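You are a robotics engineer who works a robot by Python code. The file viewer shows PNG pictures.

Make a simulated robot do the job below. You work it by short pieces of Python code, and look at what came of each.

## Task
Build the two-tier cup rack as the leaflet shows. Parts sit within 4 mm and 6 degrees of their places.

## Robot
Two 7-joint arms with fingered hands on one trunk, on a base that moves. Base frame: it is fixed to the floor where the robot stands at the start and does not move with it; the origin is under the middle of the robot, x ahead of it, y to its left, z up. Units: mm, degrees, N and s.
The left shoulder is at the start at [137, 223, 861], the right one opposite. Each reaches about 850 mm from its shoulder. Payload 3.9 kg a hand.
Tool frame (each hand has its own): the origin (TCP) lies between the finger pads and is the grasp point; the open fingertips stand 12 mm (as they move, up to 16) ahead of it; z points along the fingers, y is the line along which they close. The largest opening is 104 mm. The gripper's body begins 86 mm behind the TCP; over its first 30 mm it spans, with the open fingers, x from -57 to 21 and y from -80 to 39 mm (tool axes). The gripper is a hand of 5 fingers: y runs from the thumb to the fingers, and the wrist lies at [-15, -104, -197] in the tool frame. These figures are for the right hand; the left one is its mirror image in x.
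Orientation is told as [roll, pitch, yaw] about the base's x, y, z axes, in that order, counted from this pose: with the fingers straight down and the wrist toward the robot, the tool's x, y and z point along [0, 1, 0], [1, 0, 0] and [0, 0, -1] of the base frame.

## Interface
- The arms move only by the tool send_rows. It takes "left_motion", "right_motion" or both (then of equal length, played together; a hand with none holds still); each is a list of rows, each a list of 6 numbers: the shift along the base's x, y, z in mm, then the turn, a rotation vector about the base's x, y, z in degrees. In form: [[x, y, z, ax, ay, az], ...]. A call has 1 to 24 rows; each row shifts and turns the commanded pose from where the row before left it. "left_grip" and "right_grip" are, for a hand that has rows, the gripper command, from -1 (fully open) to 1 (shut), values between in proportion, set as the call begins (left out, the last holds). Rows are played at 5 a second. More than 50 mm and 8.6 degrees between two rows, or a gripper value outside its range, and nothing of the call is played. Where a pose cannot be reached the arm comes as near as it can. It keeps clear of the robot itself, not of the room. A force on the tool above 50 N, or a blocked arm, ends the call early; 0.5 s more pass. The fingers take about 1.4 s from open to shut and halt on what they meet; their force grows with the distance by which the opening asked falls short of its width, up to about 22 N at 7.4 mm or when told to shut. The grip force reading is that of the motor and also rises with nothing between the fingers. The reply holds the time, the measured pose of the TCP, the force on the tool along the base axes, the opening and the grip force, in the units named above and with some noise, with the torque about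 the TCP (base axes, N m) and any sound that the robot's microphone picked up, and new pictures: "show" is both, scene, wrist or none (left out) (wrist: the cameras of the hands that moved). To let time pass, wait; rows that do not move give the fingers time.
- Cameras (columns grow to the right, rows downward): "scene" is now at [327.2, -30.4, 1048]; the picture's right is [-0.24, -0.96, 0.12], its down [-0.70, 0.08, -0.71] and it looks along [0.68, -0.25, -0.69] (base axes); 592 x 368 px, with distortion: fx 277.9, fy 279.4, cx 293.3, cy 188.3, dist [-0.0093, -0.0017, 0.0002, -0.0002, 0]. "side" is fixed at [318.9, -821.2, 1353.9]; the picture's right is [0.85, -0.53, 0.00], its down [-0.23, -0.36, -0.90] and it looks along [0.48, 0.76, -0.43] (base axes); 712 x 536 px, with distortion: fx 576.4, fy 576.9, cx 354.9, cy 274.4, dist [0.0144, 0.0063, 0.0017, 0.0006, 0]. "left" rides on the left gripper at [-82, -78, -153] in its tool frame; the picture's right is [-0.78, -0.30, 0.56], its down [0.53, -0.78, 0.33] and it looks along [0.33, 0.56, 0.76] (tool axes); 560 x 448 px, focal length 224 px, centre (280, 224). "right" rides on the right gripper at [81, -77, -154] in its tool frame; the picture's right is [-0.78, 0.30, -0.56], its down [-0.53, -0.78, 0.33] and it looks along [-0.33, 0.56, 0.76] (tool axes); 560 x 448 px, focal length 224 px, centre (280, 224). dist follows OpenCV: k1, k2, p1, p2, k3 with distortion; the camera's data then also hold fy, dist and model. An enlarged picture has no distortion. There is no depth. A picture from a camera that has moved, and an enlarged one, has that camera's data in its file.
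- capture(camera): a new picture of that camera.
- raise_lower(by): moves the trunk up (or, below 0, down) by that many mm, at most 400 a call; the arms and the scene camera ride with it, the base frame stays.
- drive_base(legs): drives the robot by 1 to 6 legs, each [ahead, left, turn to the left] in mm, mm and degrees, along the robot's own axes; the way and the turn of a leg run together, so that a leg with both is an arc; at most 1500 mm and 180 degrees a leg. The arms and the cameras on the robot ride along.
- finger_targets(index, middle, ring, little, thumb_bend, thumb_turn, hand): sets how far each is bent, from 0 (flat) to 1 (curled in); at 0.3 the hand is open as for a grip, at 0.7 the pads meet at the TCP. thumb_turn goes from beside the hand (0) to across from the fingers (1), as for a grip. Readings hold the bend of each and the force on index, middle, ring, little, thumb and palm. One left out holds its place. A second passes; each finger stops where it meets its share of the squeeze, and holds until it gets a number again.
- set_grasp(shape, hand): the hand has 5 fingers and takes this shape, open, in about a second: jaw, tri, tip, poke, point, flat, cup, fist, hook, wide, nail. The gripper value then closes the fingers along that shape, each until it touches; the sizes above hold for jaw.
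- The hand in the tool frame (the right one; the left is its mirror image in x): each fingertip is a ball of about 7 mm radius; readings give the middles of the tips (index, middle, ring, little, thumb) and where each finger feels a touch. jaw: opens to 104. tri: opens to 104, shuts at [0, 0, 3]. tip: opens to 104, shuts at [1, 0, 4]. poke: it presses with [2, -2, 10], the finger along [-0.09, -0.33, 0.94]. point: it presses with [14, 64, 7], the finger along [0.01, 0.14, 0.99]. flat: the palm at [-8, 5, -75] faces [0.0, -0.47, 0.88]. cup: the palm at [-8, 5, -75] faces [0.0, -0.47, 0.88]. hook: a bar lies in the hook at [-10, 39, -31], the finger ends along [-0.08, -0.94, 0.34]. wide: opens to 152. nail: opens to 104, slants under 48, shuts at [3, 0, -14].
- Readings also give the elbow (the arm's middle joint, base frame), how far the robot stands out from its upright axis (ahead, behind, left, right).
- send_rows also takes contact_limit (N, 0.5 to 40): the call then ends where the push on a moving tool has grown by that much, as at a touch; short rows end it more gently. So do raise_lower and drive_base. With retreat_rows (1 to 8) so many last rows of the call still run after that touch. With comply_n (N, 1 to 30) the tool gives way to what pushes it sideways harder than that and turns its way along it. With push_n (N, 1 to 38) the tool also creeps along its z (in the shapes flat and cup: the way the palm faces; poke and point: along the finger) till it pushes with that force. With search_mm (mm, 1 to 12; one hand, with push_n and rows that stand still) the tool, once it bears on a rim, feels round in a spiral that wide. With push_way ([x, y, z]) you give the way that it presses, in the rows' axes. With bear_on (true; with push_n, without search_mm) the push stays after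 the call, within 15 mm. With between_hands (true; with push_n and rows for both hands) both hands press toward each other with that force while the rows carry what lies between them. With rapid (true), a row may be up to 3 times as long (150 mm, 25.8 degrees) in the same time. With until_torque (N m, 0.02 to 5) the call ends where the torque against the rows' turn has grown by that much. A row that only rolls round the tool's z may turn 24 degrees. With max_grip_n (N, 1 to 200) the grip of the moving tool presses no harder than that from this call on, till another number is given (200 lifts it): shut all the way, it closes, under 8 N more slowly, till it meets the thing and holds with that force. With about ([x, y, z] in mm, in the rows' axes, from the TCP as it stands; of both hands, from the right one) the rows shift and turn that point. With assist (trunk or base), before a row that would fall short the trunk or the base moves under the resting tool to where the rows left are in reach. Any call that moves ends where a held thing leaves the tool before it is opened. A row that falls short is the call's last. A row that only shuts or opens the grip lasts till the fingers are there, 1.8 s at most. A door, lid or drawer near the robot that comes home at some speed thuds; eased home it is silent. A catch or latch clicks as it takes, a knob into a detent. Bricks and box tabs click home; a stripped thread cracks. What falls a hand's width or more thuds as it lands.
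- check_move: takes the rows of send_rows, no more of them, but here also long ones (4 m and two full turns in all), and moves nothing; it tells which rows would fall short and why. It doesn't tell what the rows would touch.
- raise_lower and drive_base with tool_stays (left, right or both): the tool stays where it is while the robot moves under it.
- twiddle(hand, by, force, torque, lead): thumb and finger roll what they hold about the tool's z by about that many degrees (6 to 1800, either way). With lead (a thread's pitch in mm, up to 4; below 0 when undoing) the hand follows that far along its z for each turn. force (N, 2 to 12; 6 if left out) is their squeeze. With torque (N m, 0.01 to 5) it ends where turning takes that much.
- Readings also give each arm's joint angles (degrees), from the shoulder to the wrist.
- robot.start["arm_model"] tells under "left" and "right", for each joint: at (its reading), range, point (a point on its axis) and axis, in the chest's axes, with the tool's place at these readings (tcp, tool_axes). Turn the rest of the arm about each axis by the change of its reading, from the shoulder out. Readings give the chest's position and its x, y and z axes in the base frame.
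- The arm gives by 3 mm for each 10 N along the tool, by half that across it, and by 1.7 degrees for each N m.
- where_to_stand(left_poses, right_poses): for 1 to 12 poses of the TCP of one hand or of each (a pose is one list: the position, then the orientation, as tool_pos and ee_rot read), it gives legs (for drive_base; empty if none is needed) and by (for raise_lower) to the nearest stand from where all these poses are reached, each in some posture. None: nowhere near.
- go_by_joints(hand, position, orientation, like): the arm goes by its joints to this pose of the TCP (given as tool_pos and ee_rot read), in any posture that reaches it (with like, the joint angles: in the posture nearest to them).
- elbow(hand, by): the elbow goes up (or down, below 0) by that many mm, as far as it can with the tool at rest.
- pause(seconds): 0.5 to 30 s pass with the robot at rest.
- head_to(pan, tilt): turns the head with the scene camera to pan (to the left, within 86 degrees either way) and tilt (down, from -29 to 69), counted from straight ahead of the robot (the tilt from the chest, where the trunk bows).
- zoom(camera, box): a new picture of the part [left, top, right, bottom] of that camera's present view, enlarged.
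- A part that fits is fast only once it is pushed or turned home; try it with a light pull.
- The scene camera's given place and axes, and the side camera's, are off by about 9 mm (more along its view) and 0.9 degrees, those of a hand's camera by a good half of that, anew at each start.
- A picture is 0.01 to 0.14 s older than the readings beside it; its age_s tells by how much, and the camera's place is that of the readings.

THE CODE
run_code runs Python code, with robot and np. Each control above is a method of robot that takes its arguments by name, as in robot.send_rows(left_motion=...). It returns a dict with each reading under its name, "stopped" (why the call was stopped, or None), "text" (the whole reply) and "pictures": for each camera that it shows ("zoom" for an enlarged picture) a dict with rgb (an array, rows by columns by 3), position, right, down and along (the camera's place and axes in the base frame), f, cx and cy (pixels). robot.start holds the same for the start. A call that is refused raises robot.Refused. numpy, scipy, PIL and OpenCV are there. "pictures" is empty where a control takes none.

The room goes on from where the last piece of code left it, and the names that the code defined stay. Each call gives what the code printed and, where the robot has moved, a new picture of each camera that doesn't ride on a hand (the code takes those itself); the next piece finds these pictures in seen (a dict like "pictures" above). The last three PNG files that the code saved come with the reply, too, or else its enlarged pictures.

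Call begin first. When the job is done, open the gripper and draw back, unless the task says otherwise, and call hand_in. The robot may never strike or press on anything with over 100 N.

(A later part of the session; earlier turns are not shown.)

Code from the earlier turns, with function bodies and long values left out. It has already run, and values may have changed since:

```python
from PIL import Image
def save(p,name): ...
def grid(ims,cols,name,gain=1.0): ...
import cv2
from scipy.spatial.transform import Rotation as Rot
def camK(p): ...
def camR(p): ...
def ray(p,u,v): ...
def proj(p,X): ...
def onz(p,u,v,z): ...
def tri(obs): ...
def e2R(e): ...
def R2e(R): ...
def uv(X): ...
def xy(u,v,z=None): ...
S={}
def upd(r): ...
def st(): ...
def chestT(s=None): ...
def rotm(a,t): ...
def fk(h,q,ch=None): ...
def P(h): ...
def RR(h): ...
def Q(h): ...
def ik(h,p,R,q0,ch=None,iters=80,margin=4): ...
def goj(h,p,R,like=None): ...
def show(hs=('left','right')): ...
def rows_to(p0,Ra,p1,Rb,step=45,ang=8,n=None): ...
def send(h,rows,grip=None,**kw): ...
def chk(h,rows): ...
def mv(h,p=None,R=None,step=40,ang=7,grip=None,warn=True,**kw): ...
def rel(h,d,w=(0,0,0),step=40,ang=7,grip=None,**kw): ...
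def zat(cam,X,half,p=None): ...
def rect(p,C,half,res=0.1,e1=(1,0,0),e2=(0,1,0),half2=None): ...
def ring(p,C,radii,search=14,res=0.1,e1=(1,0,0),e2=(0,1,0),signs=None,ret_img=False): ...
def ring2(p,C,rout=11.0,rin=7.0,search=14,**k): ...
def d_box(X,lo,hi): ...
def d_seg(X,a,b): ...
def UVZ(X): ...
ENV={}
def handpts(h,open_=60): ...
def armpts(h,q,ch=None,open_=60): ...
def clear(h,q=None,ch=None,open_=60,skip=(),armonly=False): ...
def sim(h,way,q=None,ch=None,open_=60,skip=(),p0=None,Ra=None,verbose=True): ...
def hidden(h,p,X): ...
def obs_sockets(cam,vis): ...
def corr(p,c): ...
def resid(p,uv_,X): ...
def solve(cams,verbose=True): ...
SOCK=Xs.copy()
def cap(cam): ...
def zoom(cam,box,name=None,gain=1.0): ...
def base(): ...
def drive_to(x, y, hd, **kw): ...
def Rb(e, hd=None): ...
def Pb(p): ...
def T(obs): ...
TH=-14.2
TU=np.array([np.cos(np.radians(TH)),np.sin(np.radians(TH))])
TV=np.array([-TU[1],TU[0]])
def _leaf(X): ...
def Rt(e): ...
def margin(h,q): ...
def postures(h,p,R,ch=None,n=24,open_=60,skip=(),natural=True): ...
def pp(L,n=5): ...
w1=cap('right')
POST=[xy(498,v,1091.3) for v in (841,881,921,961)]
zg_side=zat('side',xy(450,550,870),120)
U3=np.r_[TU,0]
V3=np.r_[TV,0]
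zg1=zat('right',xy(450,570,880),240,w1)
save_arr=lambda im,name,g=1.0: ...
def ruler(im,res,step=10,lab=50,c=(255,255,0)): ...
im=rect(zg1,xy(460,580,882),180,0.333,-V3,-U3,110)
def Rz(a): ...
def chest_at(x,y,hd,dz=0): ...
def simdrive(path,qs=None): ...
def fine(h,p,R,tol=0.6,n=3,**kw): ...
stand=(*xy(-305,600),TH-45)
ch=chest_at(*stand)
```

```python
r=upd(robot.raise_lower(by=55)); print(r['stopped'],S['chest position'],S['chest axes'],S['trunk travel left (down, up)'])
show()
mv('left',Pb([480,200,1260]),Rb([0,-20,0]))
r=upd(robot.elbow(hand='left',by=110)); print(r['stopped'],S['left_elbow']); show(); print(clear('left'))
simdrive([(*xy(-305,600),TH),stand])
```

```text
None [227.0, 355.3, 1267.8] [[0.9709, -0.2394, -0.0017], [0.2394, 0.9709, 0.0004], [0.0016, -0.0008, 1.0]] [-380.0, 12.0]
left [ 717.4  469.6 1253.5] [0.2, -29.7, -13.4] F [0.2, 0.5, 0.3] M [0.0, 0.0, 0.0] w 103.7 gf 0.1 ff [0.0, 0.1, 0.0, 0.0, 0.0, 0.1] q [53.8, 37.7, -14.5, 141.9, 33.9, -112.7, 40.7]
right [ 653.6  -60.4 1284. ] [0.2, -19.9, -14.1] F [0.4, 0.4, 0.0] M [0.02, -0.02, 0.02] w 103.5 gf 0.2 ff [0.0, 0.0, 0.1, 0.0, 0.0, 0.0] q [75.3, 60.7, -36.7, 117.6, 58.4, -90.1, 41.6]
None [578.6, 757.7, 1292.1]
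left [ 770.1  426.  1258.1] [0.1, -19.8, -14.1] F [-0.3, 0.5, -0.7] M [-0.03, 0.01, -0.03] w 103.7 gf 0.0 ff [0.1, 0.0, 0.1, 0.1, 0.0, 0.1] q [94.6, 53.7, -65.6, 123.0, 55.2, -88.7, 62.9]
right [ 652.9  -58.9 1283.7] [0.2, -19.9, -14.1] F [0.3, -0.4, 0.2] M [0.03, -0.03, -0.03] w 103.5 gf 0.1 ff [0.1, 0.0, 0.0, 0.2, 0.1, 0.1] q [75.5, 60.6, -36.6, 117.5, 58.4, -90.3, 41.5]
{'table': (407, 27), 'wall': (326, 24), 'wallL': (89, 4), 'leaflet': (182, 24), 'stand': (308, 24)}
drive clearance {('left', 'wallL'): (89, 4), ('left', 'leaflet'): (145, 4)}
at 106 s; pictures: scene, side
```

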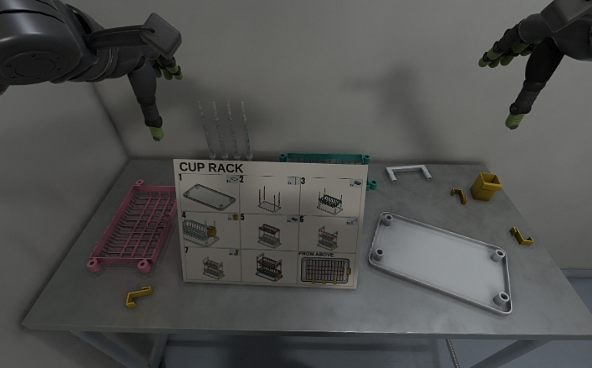

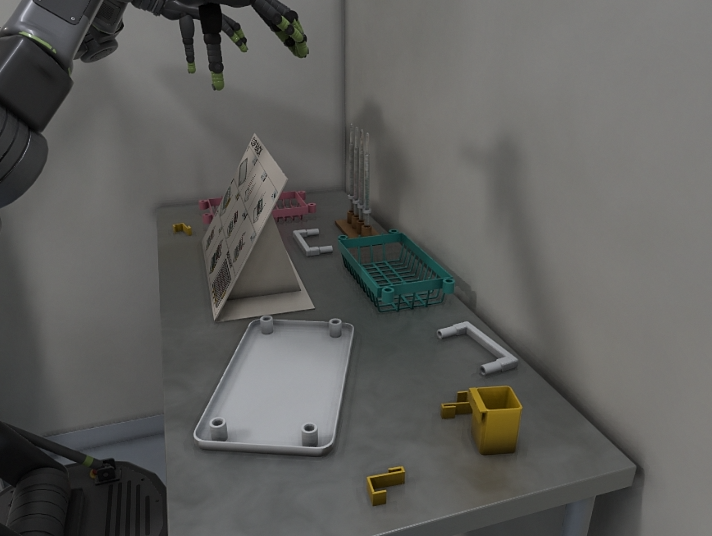

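```python
drive_to(*xy(-310,600),TH)
drive_to(*xy(-310,600),TH-45)
r=upd(robot.set_grasp(shape='tri',hand='left')); print(S['left_fingertips'],S['left_bend'])
for g in(0.0,1.0,0.2):
    send('left',[[0]*6]*1,grip=g); st(); print(g,S['left_grip_width'],S['left_fingertips'],S['left_bend'],S['left_finger forces'])
r=upd(robot.head_to(pan=45,tilt=35))
print(clear('left'),clear('right'))
save(cap('left'),'a.png')
```

```text
base [222.9 268.6 -14.3] uv [-312.17  601.4 ] out [552.0, 309.0, 546.0, 584.0]
base [222.2 260.6 -58.5] uv [-310.88  593.47] out [554.0, 308.0, 547.0, 582.0]
[[-8.3, 57.6, 2.8], [9.1, 59.0, 3.2], [25.0, -7.4, -50.2], [35.9, -8.5, -54.7], [0.0, -58.5, 2.1]] [0.31, 0.3, 0.92, 0.92, 0.3, 0.97]
0.0 51.4 [[-9.4, 32.7, 3.9], [8.6, 33.3, 4.2], [25.6, -7.5, -54.8], [36.7, -8.3, -61.8], [-0.3, -33.8, 2.7]] [0.5, 0.5, 0.95, 0.96, 0.5, 1.0] [0.0, 0.0, 0.0, 0.0, 0.0, 0.0]
1.0 0.2 [[-4.9, 6.1, 5.3], [10.8, -0.5, 2.0], [23.8, -6.6, -60.6], [35.8, -7.5, -66.1], [-0.5, 0.8, 0.6]] [0.69, 0.73, 0.99, 1.0, 0.74, 1.0] [0.0, 0.1, 0.0, 0.0, 0.0, 0.0]
0.2 41.7 [[-9.1, 27.4, 4.6], [9.2, 28.2, 3.6], [24.8, -7.5, -55.7], [37.5, -7.5, -62.4], [0.2, -29.4, 3.6]] [0.54, 0.54, 0.95, 0.96, 0.54, 1.0] [0.0, 0.1, 0.1, 0.0, 0.1, 0.0]
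{'table': (390, 1), 'wall': (320, 4), 'wallL': (470, 4), 'leaflet': (145, 4), 'stand': (304, 4)} {'table': (481, 27), 'wall': (691, 23), 'wallL': (820, 0), 'leaflet': (622, 10), 'stand': (971, 10)}
at 120 s; pictures: scene, side, a.png
```

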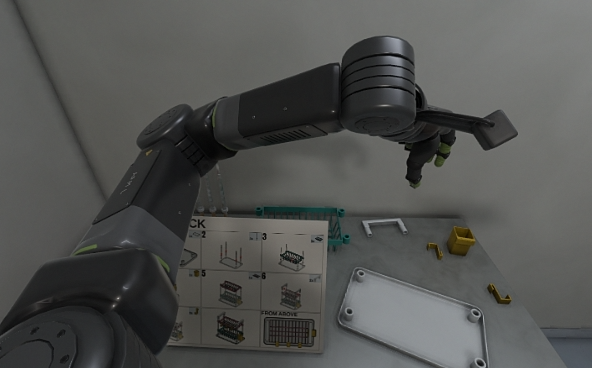

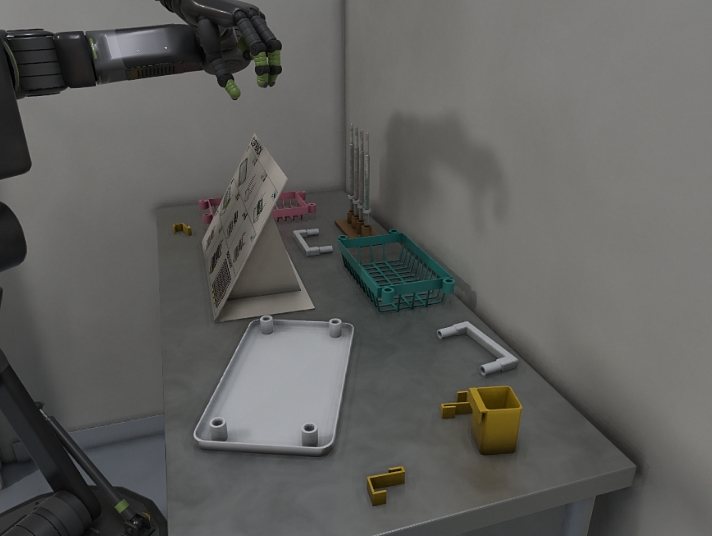

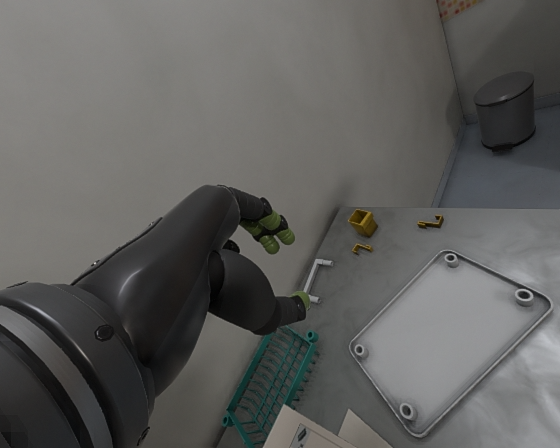

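```python
Rp=Rt([0,0,0])
way=[(xy(400,700,1230),Rt([0,-5,-20])),(xy(470,961,1160),Rp)]
sim('left',way+[(xy(497,961,1125),Rp),(xy(497,961,1033),Rp)],open_=28,skip=('stand',))
def chkway(h,way,n=3):
    rows=[];p0,Ra=P(h),RR(h)
    for p,R in way: rows+=rows_to(p0,Ra,p,R,n=n); p0,Ra=np.array(p,float),R
    t=chk(h,rows)['text'].splitlines()[0]; print('check:',t); return t.startswith('every row')
def go(h,way,open_=60,skip=(),**kw):
    for p,R in way:
        r=mv(h,p,R,warn=False,**kw)
        c=clear(h,open_=open_,skip=skip); c={k:v for k,v in c.items() if v[0]<60}
        print(' at',uv(P(h)).round(0),'elbow',uv(S[h+'_elbow']).round(0),c)
        if r['stopped'] or np.linalg.norm(P(h)-p)>12: print('  !! short',P(h)-p); return False
    return True
if chkway('left',way):
    go('left',way,open_=28)
show(['left'])
save(cap('left'),'a.png')
```

```text
sim left err 0.0 q [ 74.  91. -84.  51.  93. -46.   5.] {'wall': (37, 23), 'leaflet': (107, 7)}
check: every row is in reach
 at [ 400.  701. 1230.] elbow [ 108.  954. 1277.] {}
 at [ 467.  962. 1163.] elbow [  70.  994. 1278.] {'stand': (59, 24)}
left [1066.9  426.8 1162.8] [0.2, -0.2, -14.1] F [-0.2, -0.4, -0.5] M [0.02, 0.01, 0.02] w 41.7 gf 0.1 ff [0.1, 0.0, 0.1, 0.1, 0.0, 0.0] q [78.3, 96.5, -59.9, 60.8, 76.6, -69.9, 8.0]
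at 125 s; pictures: scene, side, a.png
```

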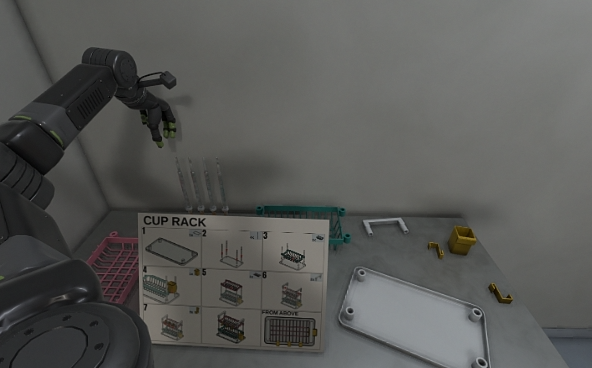

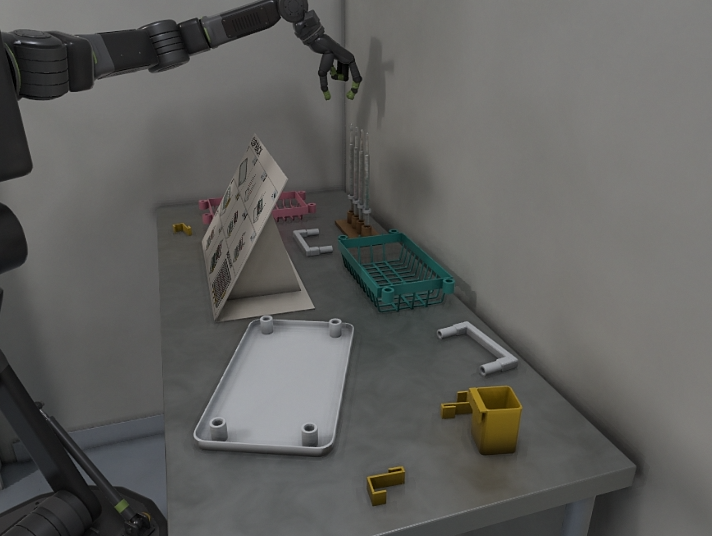

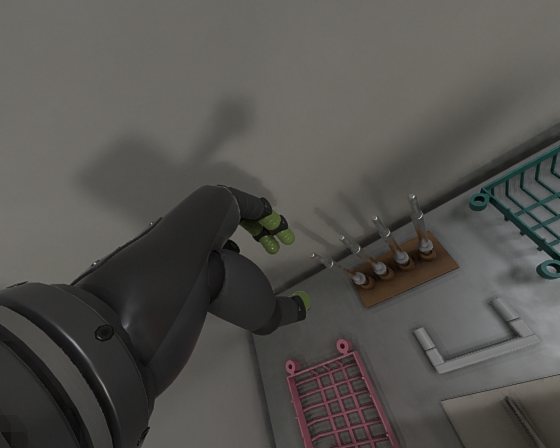

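```python
def draw(p,pts=(),segs=(),circ=(),gain=1.3,col=(255,0,0)):
    im=np.clip(p['rgb'].astype(float)*gain,0,255).astype(np.uint8).copy()
    f=lambda q:(int(round(q[0]*8)),int(round(q[1]*8)))
    for X in pts: cv2.circle(im,f(proj(p,X)[0]),16,col,1,cv2.LINE_AA,3)
    for a,b in segs: q=proj(p,[a,b]); cv2.line(im,f(q[0]),f(q[1]),col,1,cv2.LINE_AA,3)
    for c in circ:
        C,r_=c[0],c[1]; n=np.array(c[2],float) if len(c)>2 else np.array([0,0,1.]); e1=np.cross(n,[0.3,1,0.1]);e1/=np.linalg.norm(e1);e2=np.cross(n,e1)
        th=np.linspace(0,2*np.pi,40); q=proj(p,np.asarray(C)+r_*(np.cos(th)[:,None]*e1+np.sin(th)[:,None]*e2))
        for i in range(0,39,2): cv2.line(im,f(q[i]),f(q[i+1]),col,1,cv2.LINE_AA,3)
    return im
st(); wL1=cap('left')
zh2=zat('left',xy(350,860,830),130,wL1); zpk1=zat('left',xy(300,1120,860),190,wL1)
fine('left',xy(496.6,961,1122),Rp)
w=cap('left'); z=zat('left',xy(498,941,1050),60,w)
zs_=zat('side',xy(498,961,1100),50)
cc=[(X-[0,0,50.3],6) for X in POST]+[(X-[0,0,185.5],10) for X in POST]
tips=np.array(S['left_fingertips'])[[0,1,4]]@RR('left').T+P('left')
grid([draw(z,POST+list(tips),circ=cc),draw(zs_,POST+list(tips),circ=cc)],2,'a.png')
grid([zh2['rgb'],zpk1['rgb']],2,'b.png',1.3)
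show(['left'])
```

```text
left [1097.   418.1 1120.2] [-0.1, 0.2, -14.5] F [-0.2, -0.1, -0.2] M [-0.01, -0.02, 0.0] w 41.7 gf 0.0 ff [0.0, 0.0, 0.0, 0.0, 0.0, 0.1] q [75.9, 90.6, -62.4, 49.8, 79.7, -63.4, 2.8]
at 130 s; pictures: scene, side, a.png, b.png
```

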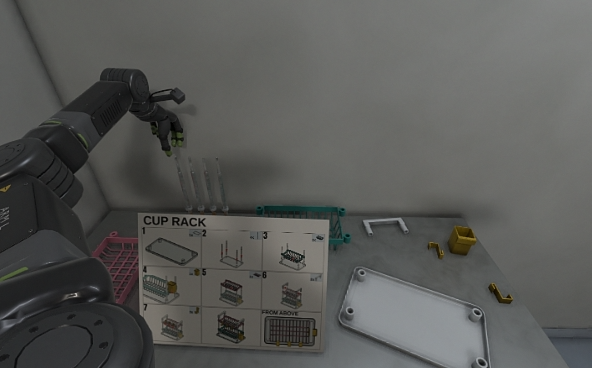

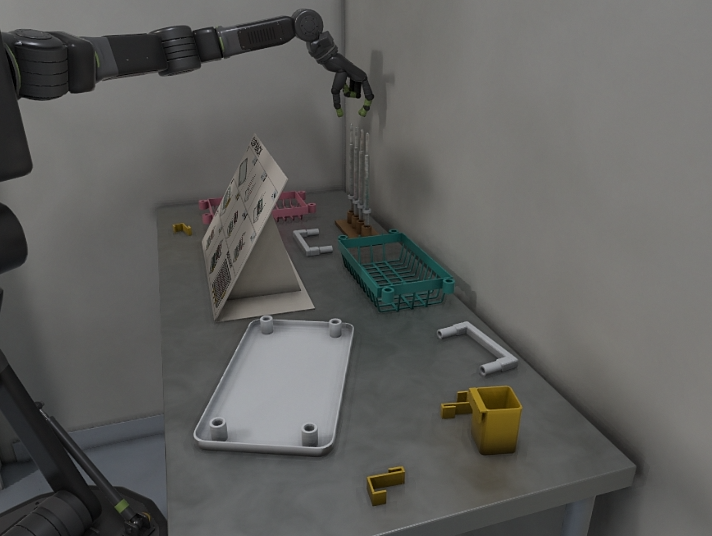

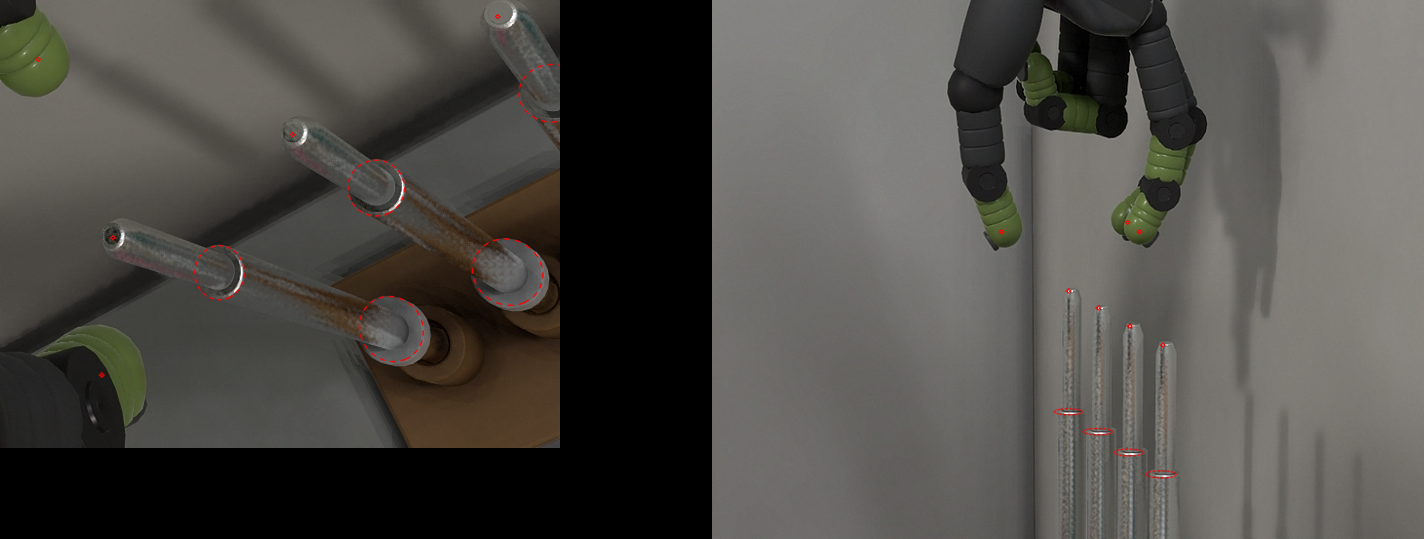

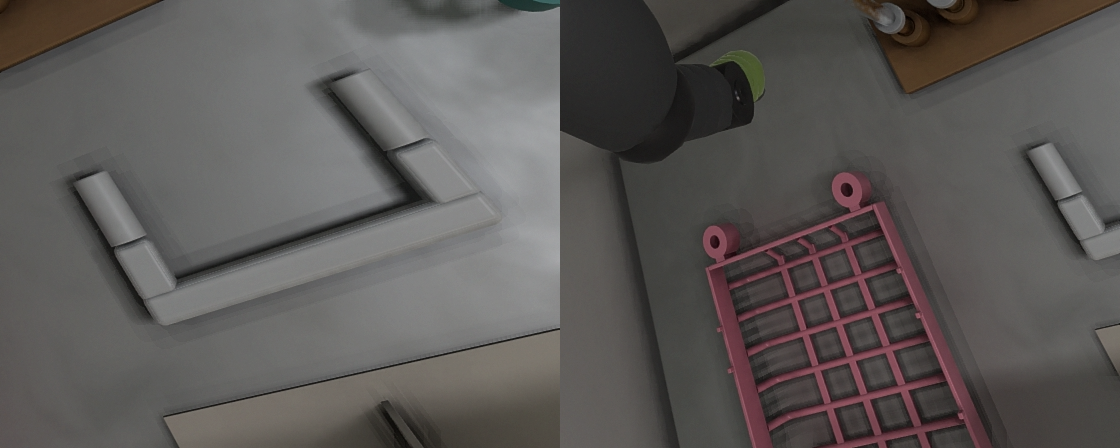

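```python
POST=[xy(498.8,v,1091.3) for v in (840.6,880.6,920.6,960.6)]
tgt=POST[3]-1.4*U3; tgt[2]=1033
r=mv('left',tgt,Rp,contact_limit=3); st(); print(P('left')-tgt, clear('left',open_=28,skip=('stand',)))
for k in range(2):
    mv('left',tgt,Rp,warn=False); st(); print(P('left')-tgt,R2e(RR('left'))-R2e(Rp))
show(['left'])
zs_=zat('side',xy(498,961,1050),50); z=zat('left',P('left'),50)
grid([draw(z),draw(zs_)],2,'a.png')
```

```text
[0.56 1.27 0.6 ] {'table': (199, 24), 'wall': (36, 23), 'wallL': (276, 4), 'leaflet': (107, 7)}
[-0.64 -0.03  0.4 ] [ 0.   0.3 -0.2]
[ 1.16 -0.43 -1.1 ] [-0.1 -0.3 -0.4]
left [1097.   417.8 1031.9] [-0.1, -0.3, -14.6] F [0.2, -0.2, -0.5] M [-0.01, -0.02, -0.01] w 41.7 gf 0.0 ff [0.0, 0.0, 0.1, 0.0, 0.2, 0.0] q [64.3, 91.7, -73.6, 51.2, 93.8, -46.0, 4.5]
at 137 s; pictures: scene, side, a.png
```

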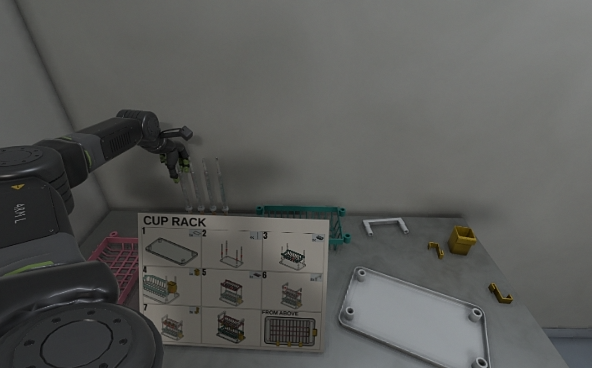

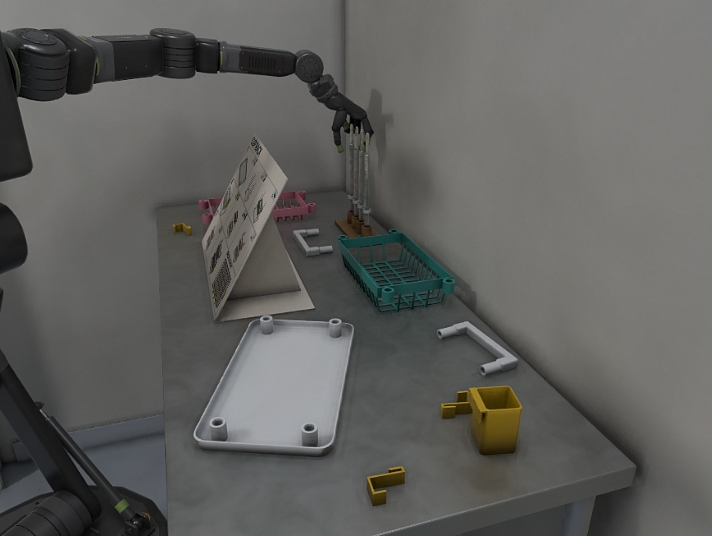

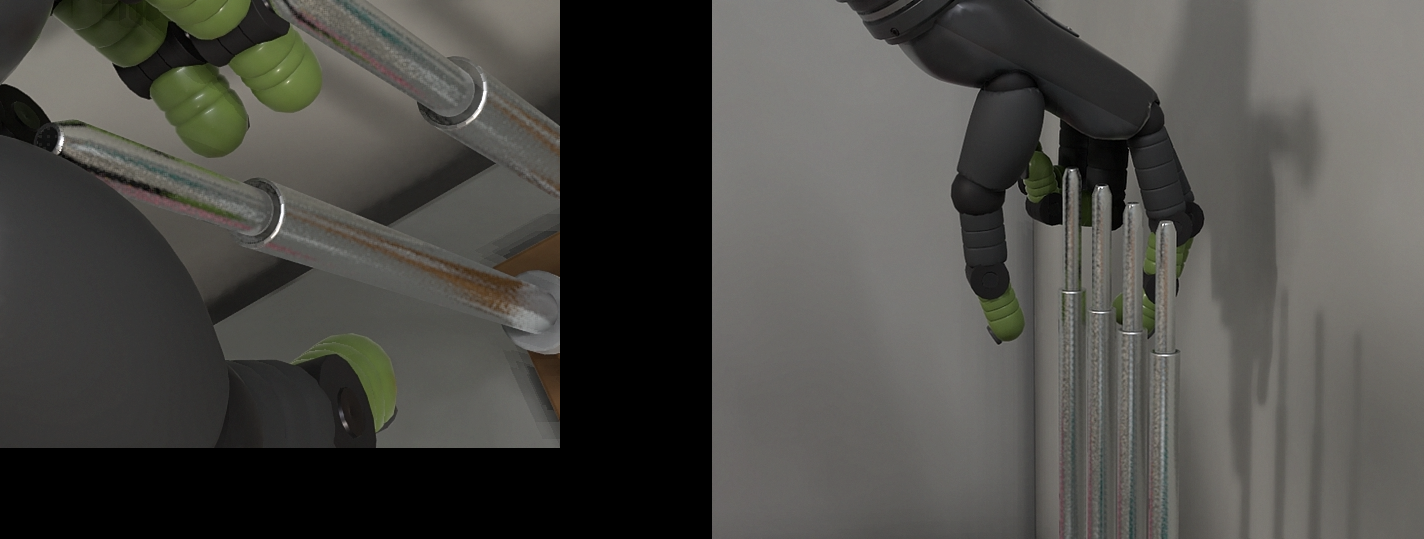

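```python
def grip(h,g,n=1,**kw):
    r=send(h,[[0]*6]*n,grip=g,**kw); return r
grip('left',0.6); grip('left',1.0); st(); show(['left']); print(S['left_fingertips']); print([ (k,v) for k,v in S.items() if 'touch' in k])
zs_=zat('side',xy(498,961,1050),50); z=zat('left',P('left')+[0,0,-30],60)
cc=[(X-[0,0,50.3],6) for X in POST]+[(X-[0,0,185.5],10) for X in POST]
grid([draw(z,POST,circ=cc),draw(zs_,POST,circ=cc)],2,'a.png')
```

```text
left [1095.6  418.2 1033. ] [-0.1, -0.3, -14.7] F [0.1, 0.0, -0.1] M [0.01, -0.01, 0.01] w 1.2 gf 15.3 ff [11.1, 15.1, 0.1, 0.0, 12.0, 0.0] q [64.2, 92.0, -73.7, 51.7, 93.7, -45.9, 4.7]
[[-7.3, -1.4, 1.9], [9.5, 11.7, 4.2], [24.7, -4.8, -66.4], [37.6, -5.2, -71.2], [0.6, -6.6, 2.2]]
[('left_touch', [[-3.6, 1.1, 1.3], [6.7, 7.8, 3.9], None, None, [0.4, -2.3, 1.9]])]
at 142 s; pictures: scene, side, a.png
```

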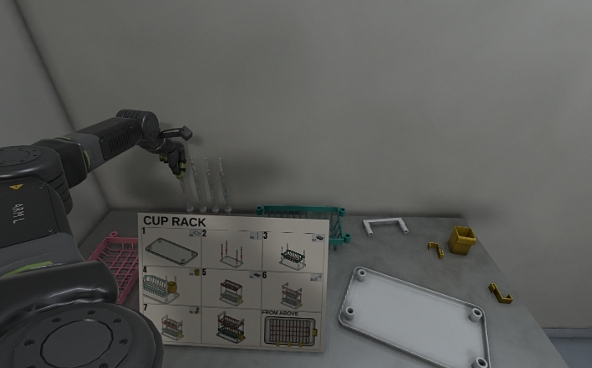

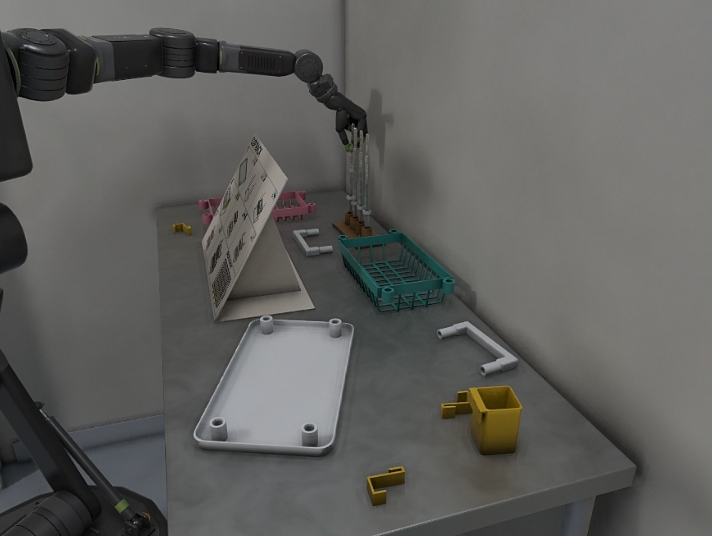

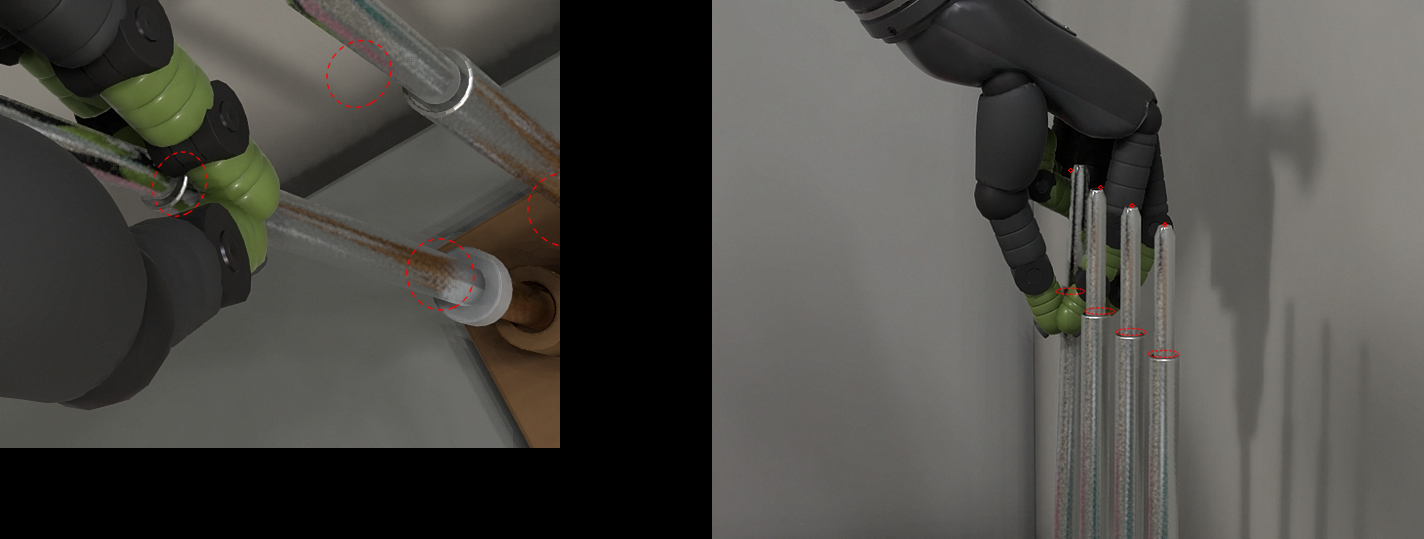

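```python
grip('left',0.75); grip('left',0.35); st(); show(['left']); print(S['left_fingertips'])
zs_=zat('side',xy(498,961,1050),50); z=zat('left',P('left')+[0,0,-30],75); zc=zat('scene',xy(498,900,1050),100)
zs2=zat('side',xy(498,900,890),50)
grid([draw(z,POST,circ=cc),draw(zs_,POST,circ=cc),draw(zc,POST,circ=cc),draw(zs2,POST,circ=cc)],2,'a.png')
```

```text
left [1096.   417.8 1033.6] [-0.1, -0.3, -14.6] F [0.0, -0.1, -0.2] M [-0.02, 0.01, -0.02] w 32.1 gf 0.0 ff [0.0, 0.0, 0.0, 0.1, 0.0, 0.0] q [64.3, 92.0, -73.6, 51.7, 93.8, -46.0, 4.7]
[[-8.1, 24.5, 4.1], [8.1, 24.1, 3.4], [25.7, -6.7, -54.9], [37.2, -7.8, -62.3], [-0.2, -24.8, 3.5]]
at 146 s; pictures: scene, side, a.png
```

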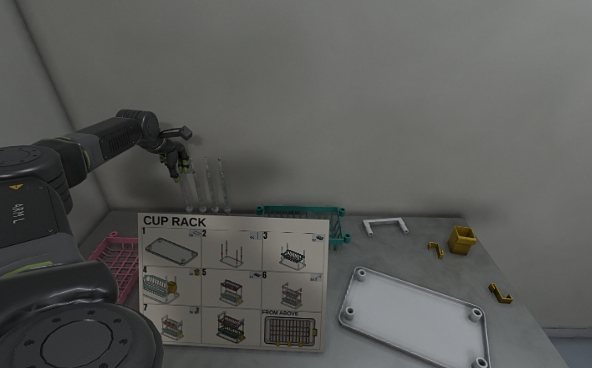

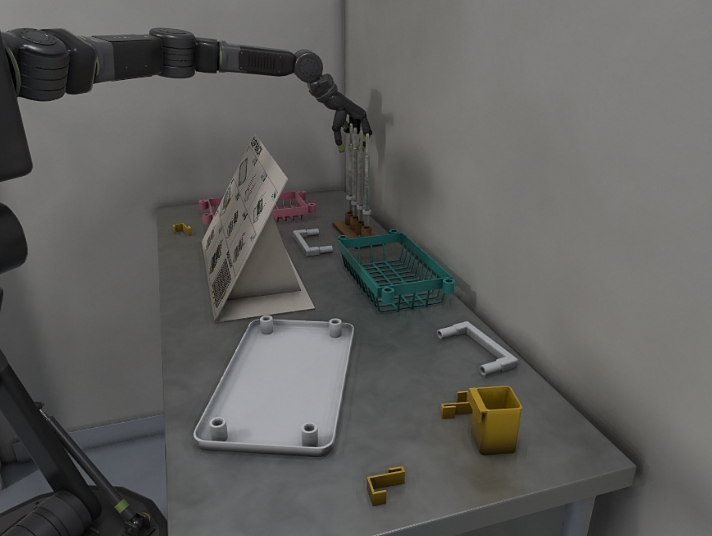

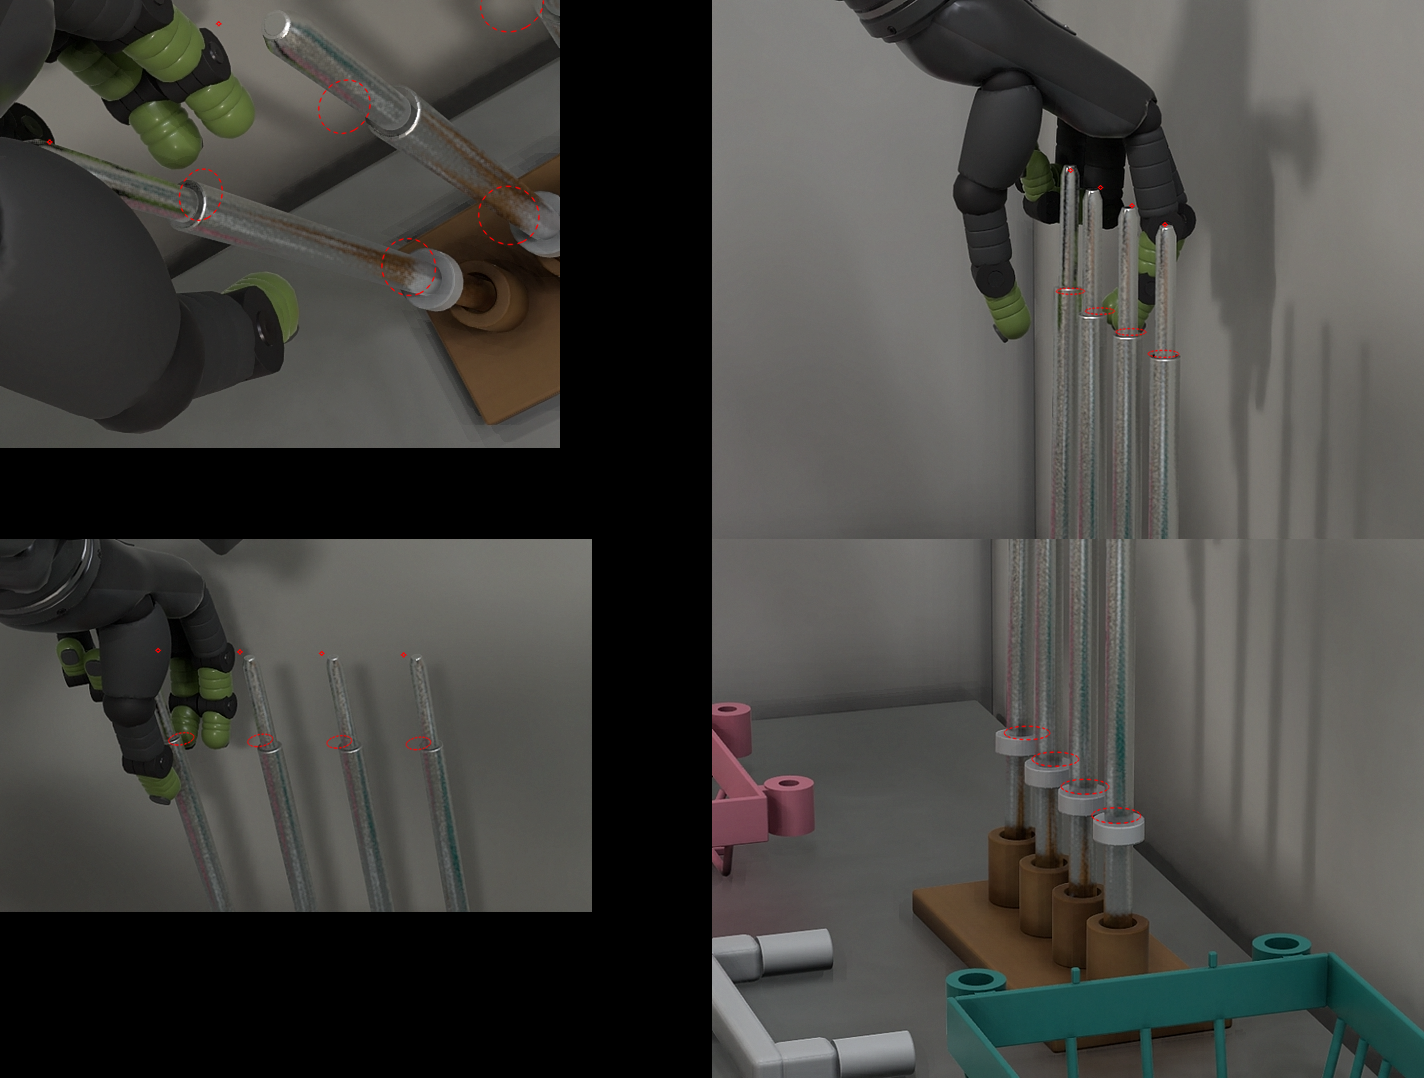

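```python
a=T([(z,192,204),(zs_,356,291)]); b=T([(z,431,279),(zs2,305,198)]); print(a,b)
for o in ([(z,394,112),(zs_,380,315),(zc,270,209)],[(zs_,413,335),(zc,351,209)],[(zs_,453,357),(zc,431,208)]): print(T(o))
sh,co=a[0],b[0]; ax=(sh-co)/np.linalg.norm(sh-co); print(uv(sh)-uv(co))
tgt=sh-ax*8-1.0*U3
mv('left',tgt,Rp,warn=False); st(); print(P('left')-tgt)
grip('left',0.6,max_grip_n=7); grip('left',1.0,n=3,max_grip_n=7); st(); show(['left']); print(S['left_fingertips'],S.get('left_touch'))
zs_=zat('side',xy(498,961,1050),50); z=zat('left',P('left')+[0,0,-30],75)
cc=[(sh,6),(co,10)]
grid([draw(z,circ=cc),draw(zs_,circ=cc)],2,'a.png')
```

```text
(array([1097.8,  421.2, 1040.1]), array([ 498.6,  963.9, 1040.1]), [0.4, 0.4]) (array([1089. ,  413.9,  905.9]), array([491.8, 954.8, 905.9]), [0.7, 0.7])
(array([1078.8,  372.7, 1040.9]), array([ 492. ,  912.3, 1040.9]), [0.8, 0.9, 1.0])
(array([1070.7,  334.3, 1041.1]), array([ 493.7,  873. , 1041.1]), [0.5, 0.5])
(array([1064.2,  295.3, 1040.7]), array([ 496.9,  833.6, 1040.7]), [0.6, 0.6])
[  6.74   9.24 134.2 ]
[-0.51 -0.91  0.07]
left [1095.8  420.1 1032. ] [-0.1, -0.1, -13.9] F [0.0, 0.4, -0.3] M [0.01, 0.0, -0.02] w 4.0 gf 6.7 ff [2.5, 4.8, 0.1, 0.0, 6.2, 0.1] q [64.0, 92.1, -73.9, 51.4, 94.0, -45.7, 4.9]
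[[-9.0, 6.8, 3.8], [8.6, 9.9, 4.2], [25.5, -6.5, -64.5], [35.7, -7.2, -68.8], [-1.0, -9.4, 2.5]] [[-3.6, 3.9, 4.3], [5.5, 5.8, 4.4], None, None, [0.2, -3.9, 3.1]]
at 149 s; pictures: scene, side, a.png
```

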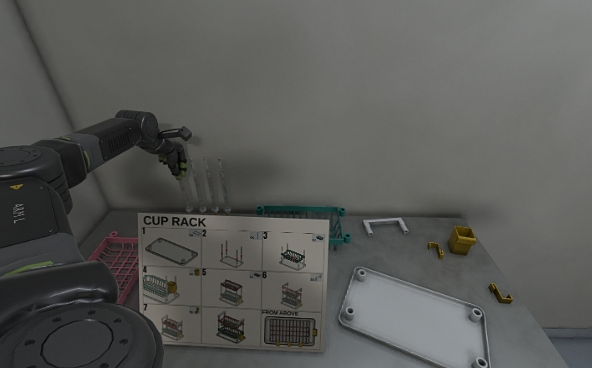

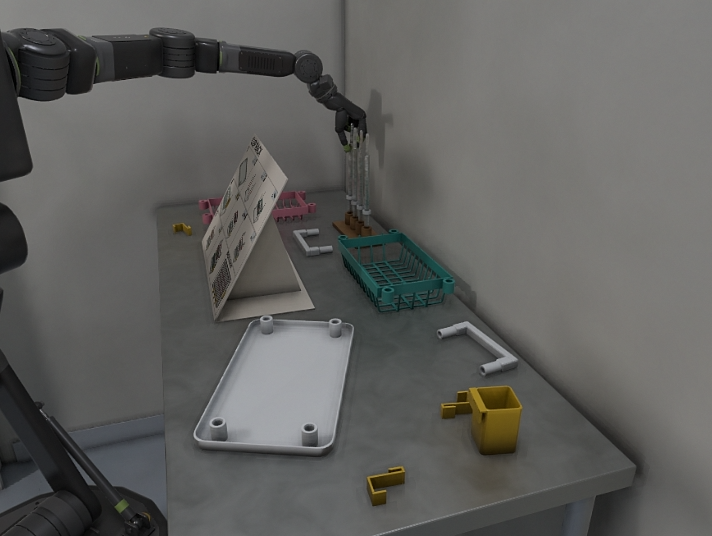

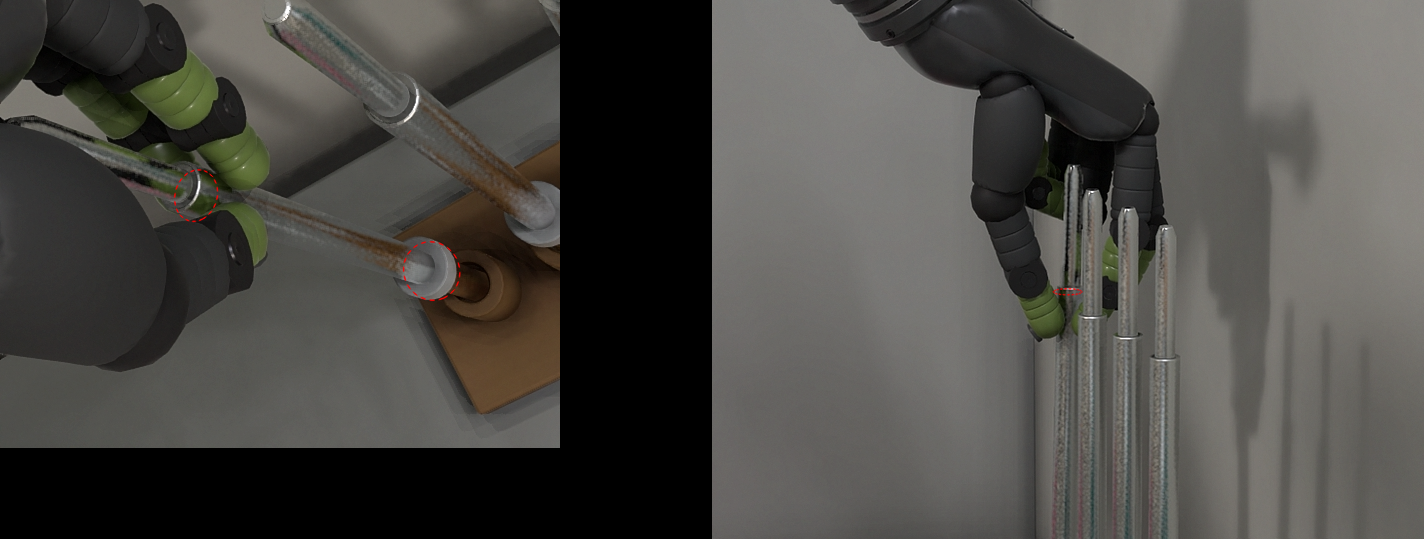

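```python
rel('left',ax*16,step=4); st(); show(['left']); print(S.get('left_touch'))
za=zat('side',xy(498,900,880),50)
if abs(S['left_force'][2])<2.5:
    rel('left',ax*32,step=6); st(); show(['left']); print(S.get('left_touch'))
zb=zat('side',xy(498,900,900),50)
grid([draw(za),draw(zb)],2,'a.png')
```

```text
left [1097.2  421.1 1049.5] [-0.2, -0.1, -13.9] F [0.1, 0.4, -0.2] M [-0.02, -0.02, -0.01] w 4.0 gf 6.8 ff [2.4, 5.3, 0.0, 0.0, 6.4, 0.1] q [65.6, 92.0, -71.4, 50.9, 91.7, -48.9, 4.5]
[[-4.0, 3.6, 3.8], [6.1, 5.8, 3.7], None, None, [-0.1, -4.4, 2.9]]
left [1098.5  423.9 1077.7] [-0.2, 0.5, -13.9] F [0.2, 0.4, -0.2] M [0.0, -0.05, 0.0] w 4.0 gf 7.3 ff [2.2, 5.2, 0.0, 0.1, 6.4, 0.0] q [68.7, 91.7, -66.5, 49.7, 87.3, -55.4, 3.2]
[[-3.6, 4.0, 4.4], [5.5, 6.7, 4.6], None, None, [0.3, -3.8, 3.0]]
at 154 s; pictures: scene, side, a.png
```

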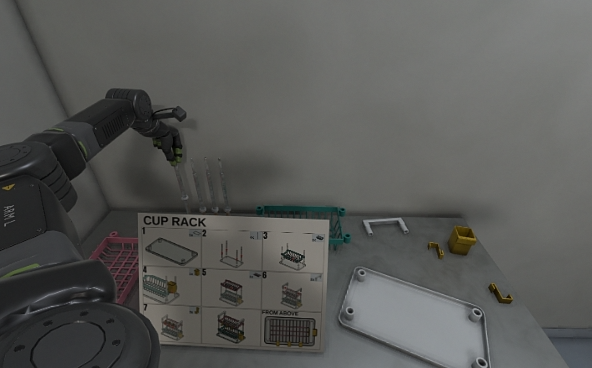

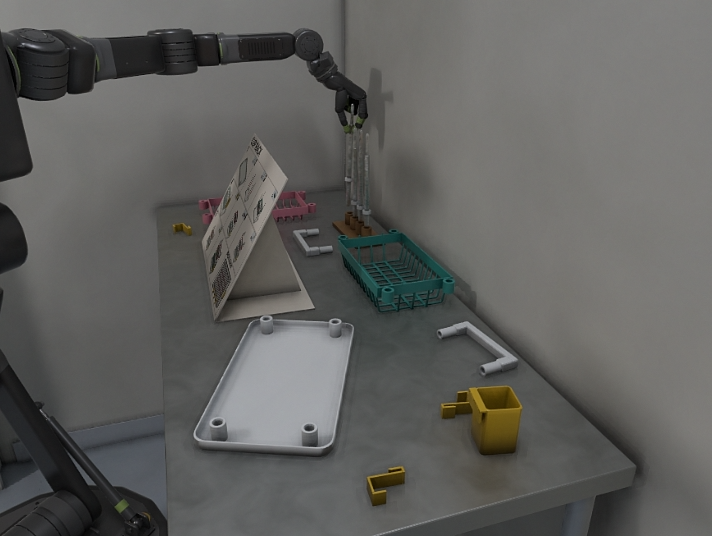

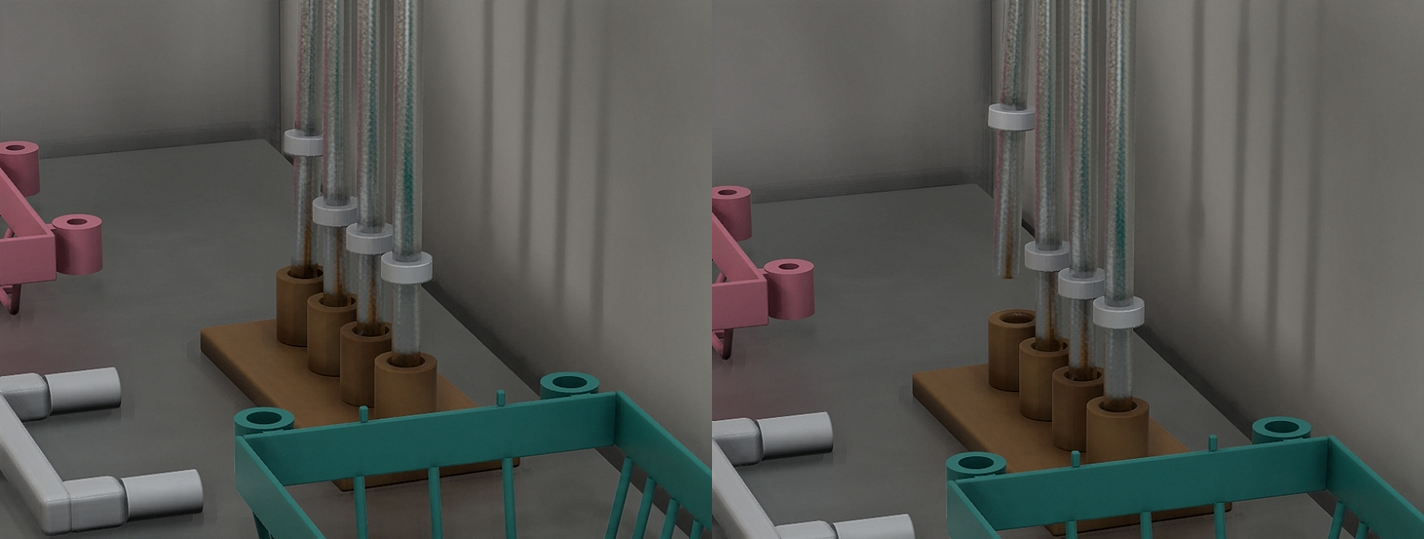

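```python
def align(a,b):
    a=a/np.linalg.norm(a);b=b/np.linalg.norm(b);c=np.cross(a,b);s=np.linalg.norm(c)
    return np.eye(3) if s<1e-9 else Rot.from_rotvec(c/s*np.arctan2(s,a@b)).as_matrix()
Z=np.array([0,0,1.])
a_t=Rp.T@ax   # post axis (up) in tool frame
def Rpost(yaw,a_t): 
    R=Rt([0,0,yaw]); return align(R@a_t,Z)@R
way=[(xy(480,968,1135),Rpost(0,a_t)),(xy(405,950,1140),Rpost(0,a_t)),(xy(400,650,1150),Rpost(-20,a_t)),(xy(385,440,1140),Rpost(-40,a_t)),(SOCK[1]+[0,0,235],Rpost(-40,a_t))]
sim('left',way,open_=12,skip=('stand',))
if chkway('left',way): go('left',way,open_=12,skip=('stand',),step=22,ang=4)
st(); show(['left'])
r=upd(robot.head_to(pan=25,tilt=40))
```

```text
sim left err 0.0 q [ 71.  53. -61. 100.  50. -80.  44.] {'wall': (47, 16), 'leaflet': (66, 4)}
check: every row is in reach
 at [ 482.  969. 1137.] elbow [  68.  996. 1283.] {'wall': (57, 16)}
 at [ 405.  951. 1142.] elbow [   2. 1035. 1300.] {}
 at [ 400.  646. 1148.] elbow [ 130.  926. 1256.] {}
 at [ 386.  441. 1143.] elbow [ 176.  778. 1238.] {}
 at [ 296.  421. 1082.] elbow [ 175.  792. 1212.] {}
left [ 767.2  -54.  1084.2] [3.7, -2.6, -54.4] F [0.4, -0.2, -0.3] M [-0.02, 0.01, 0.02] w 3.6 gf 7.2 ff [3.4, 6.0, 0.0, 0.1, 6.1, 0.0] q [73.2, 54.6, -64.4, 100.6, 51.4, -77.8, 45.7]
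at 166 s; pictures: scene, side
```

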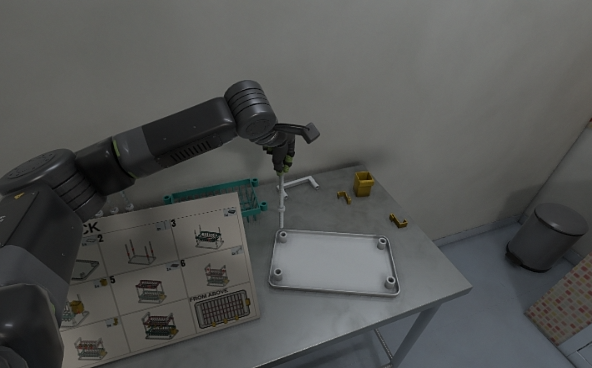

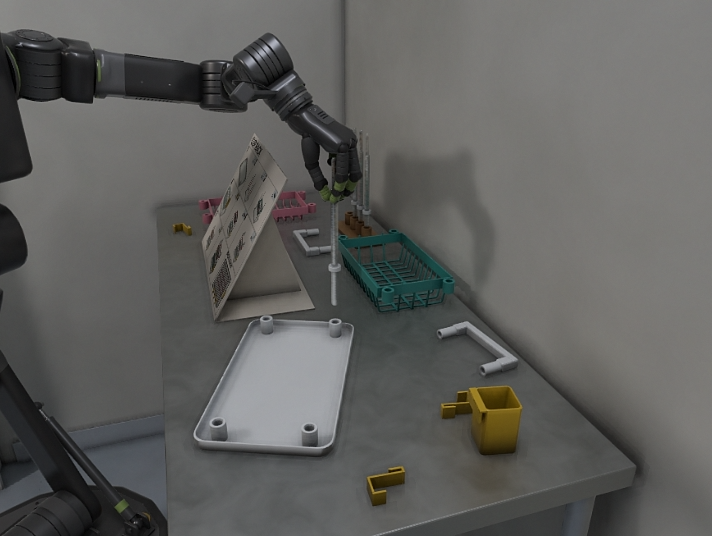

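```python
def vrect(cam,C,hw,hh,res=0.2,p=None):
    C=np.asarray(C,float); w=p or cap(cam)
    d=C-w['position']; dh=np.array([d[0],d[1],0]); dh/=np.linalg.norm(dh); e=np.cross(dh,Z)  # to the right as seen
    H,W=w['rgb'].shape[:2]
    if p is None:
        q=proj(w,[C+a*hw*e+b*hh*Z for a in(-1,1) for b in(-1,1)]); lo=q.min(0);hi=q.max(0); c=(lo+hi)/2
        hwp=max((hi[0]-lo[0])/2,(hi[1]-lo[1])/2*W/H,W/12)*1.03; hhp=hwp*H/W
        c[0]=np.clip(c[0],hwp,W-hwp);c[1]=np.clip(c[1],hhp,H-hhp)
        z=zoom(cam,[c[0]-hwp,c[1]-hhp,c[0]+hwp,c[1]+hhp])
    else: z=p
    im=rect(z,C,hw,res,e,-Z,hh)
    return dict(im=im,p=z,C=C,e=e,res=res,hw=hw,hh=hh)
def vshow(v,gain=1.3,lines=(-6,6),step=5,lab=10):
    im=np.clip(v['im'].astype(float)*gain,0,255).astype(np.uint8)
    H,W=im.shape[:2]
    for l in lines:
        x=int(round((W-1)/2+l/v['res']))
        for y in range(0,H,16): im[y:y+3,x]=(255,0,0)
    return ruler(im,v['res'],step,lab)
def vobs(v,x,y): # x,y in mm of the scale view -> observation
    X=v['C']+x*v['e']-y*Z; return (v['p'],*proj(v['p'],X)[0])
def vpx(v,px,py): H,W=v['im'].shape[:2]; return vobs(v,(px-(W-1)/2)*v['res'],(py-(H-1)/2)*v['res'])
V=[vrect(c,SOCK[1]+[0,0,50],25,70,0.2) for c in('side','scene','left')]
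grid([vshow(v) for v in V],3,'a.png')
for v in V: print(v['e'])
```

```text
[ 0.86 -0.5   0.  ]
[-0.5  -0.87  0.  ]
[-0.11 -0.99  0.  ]
at 166 s; pictures: a.png
```

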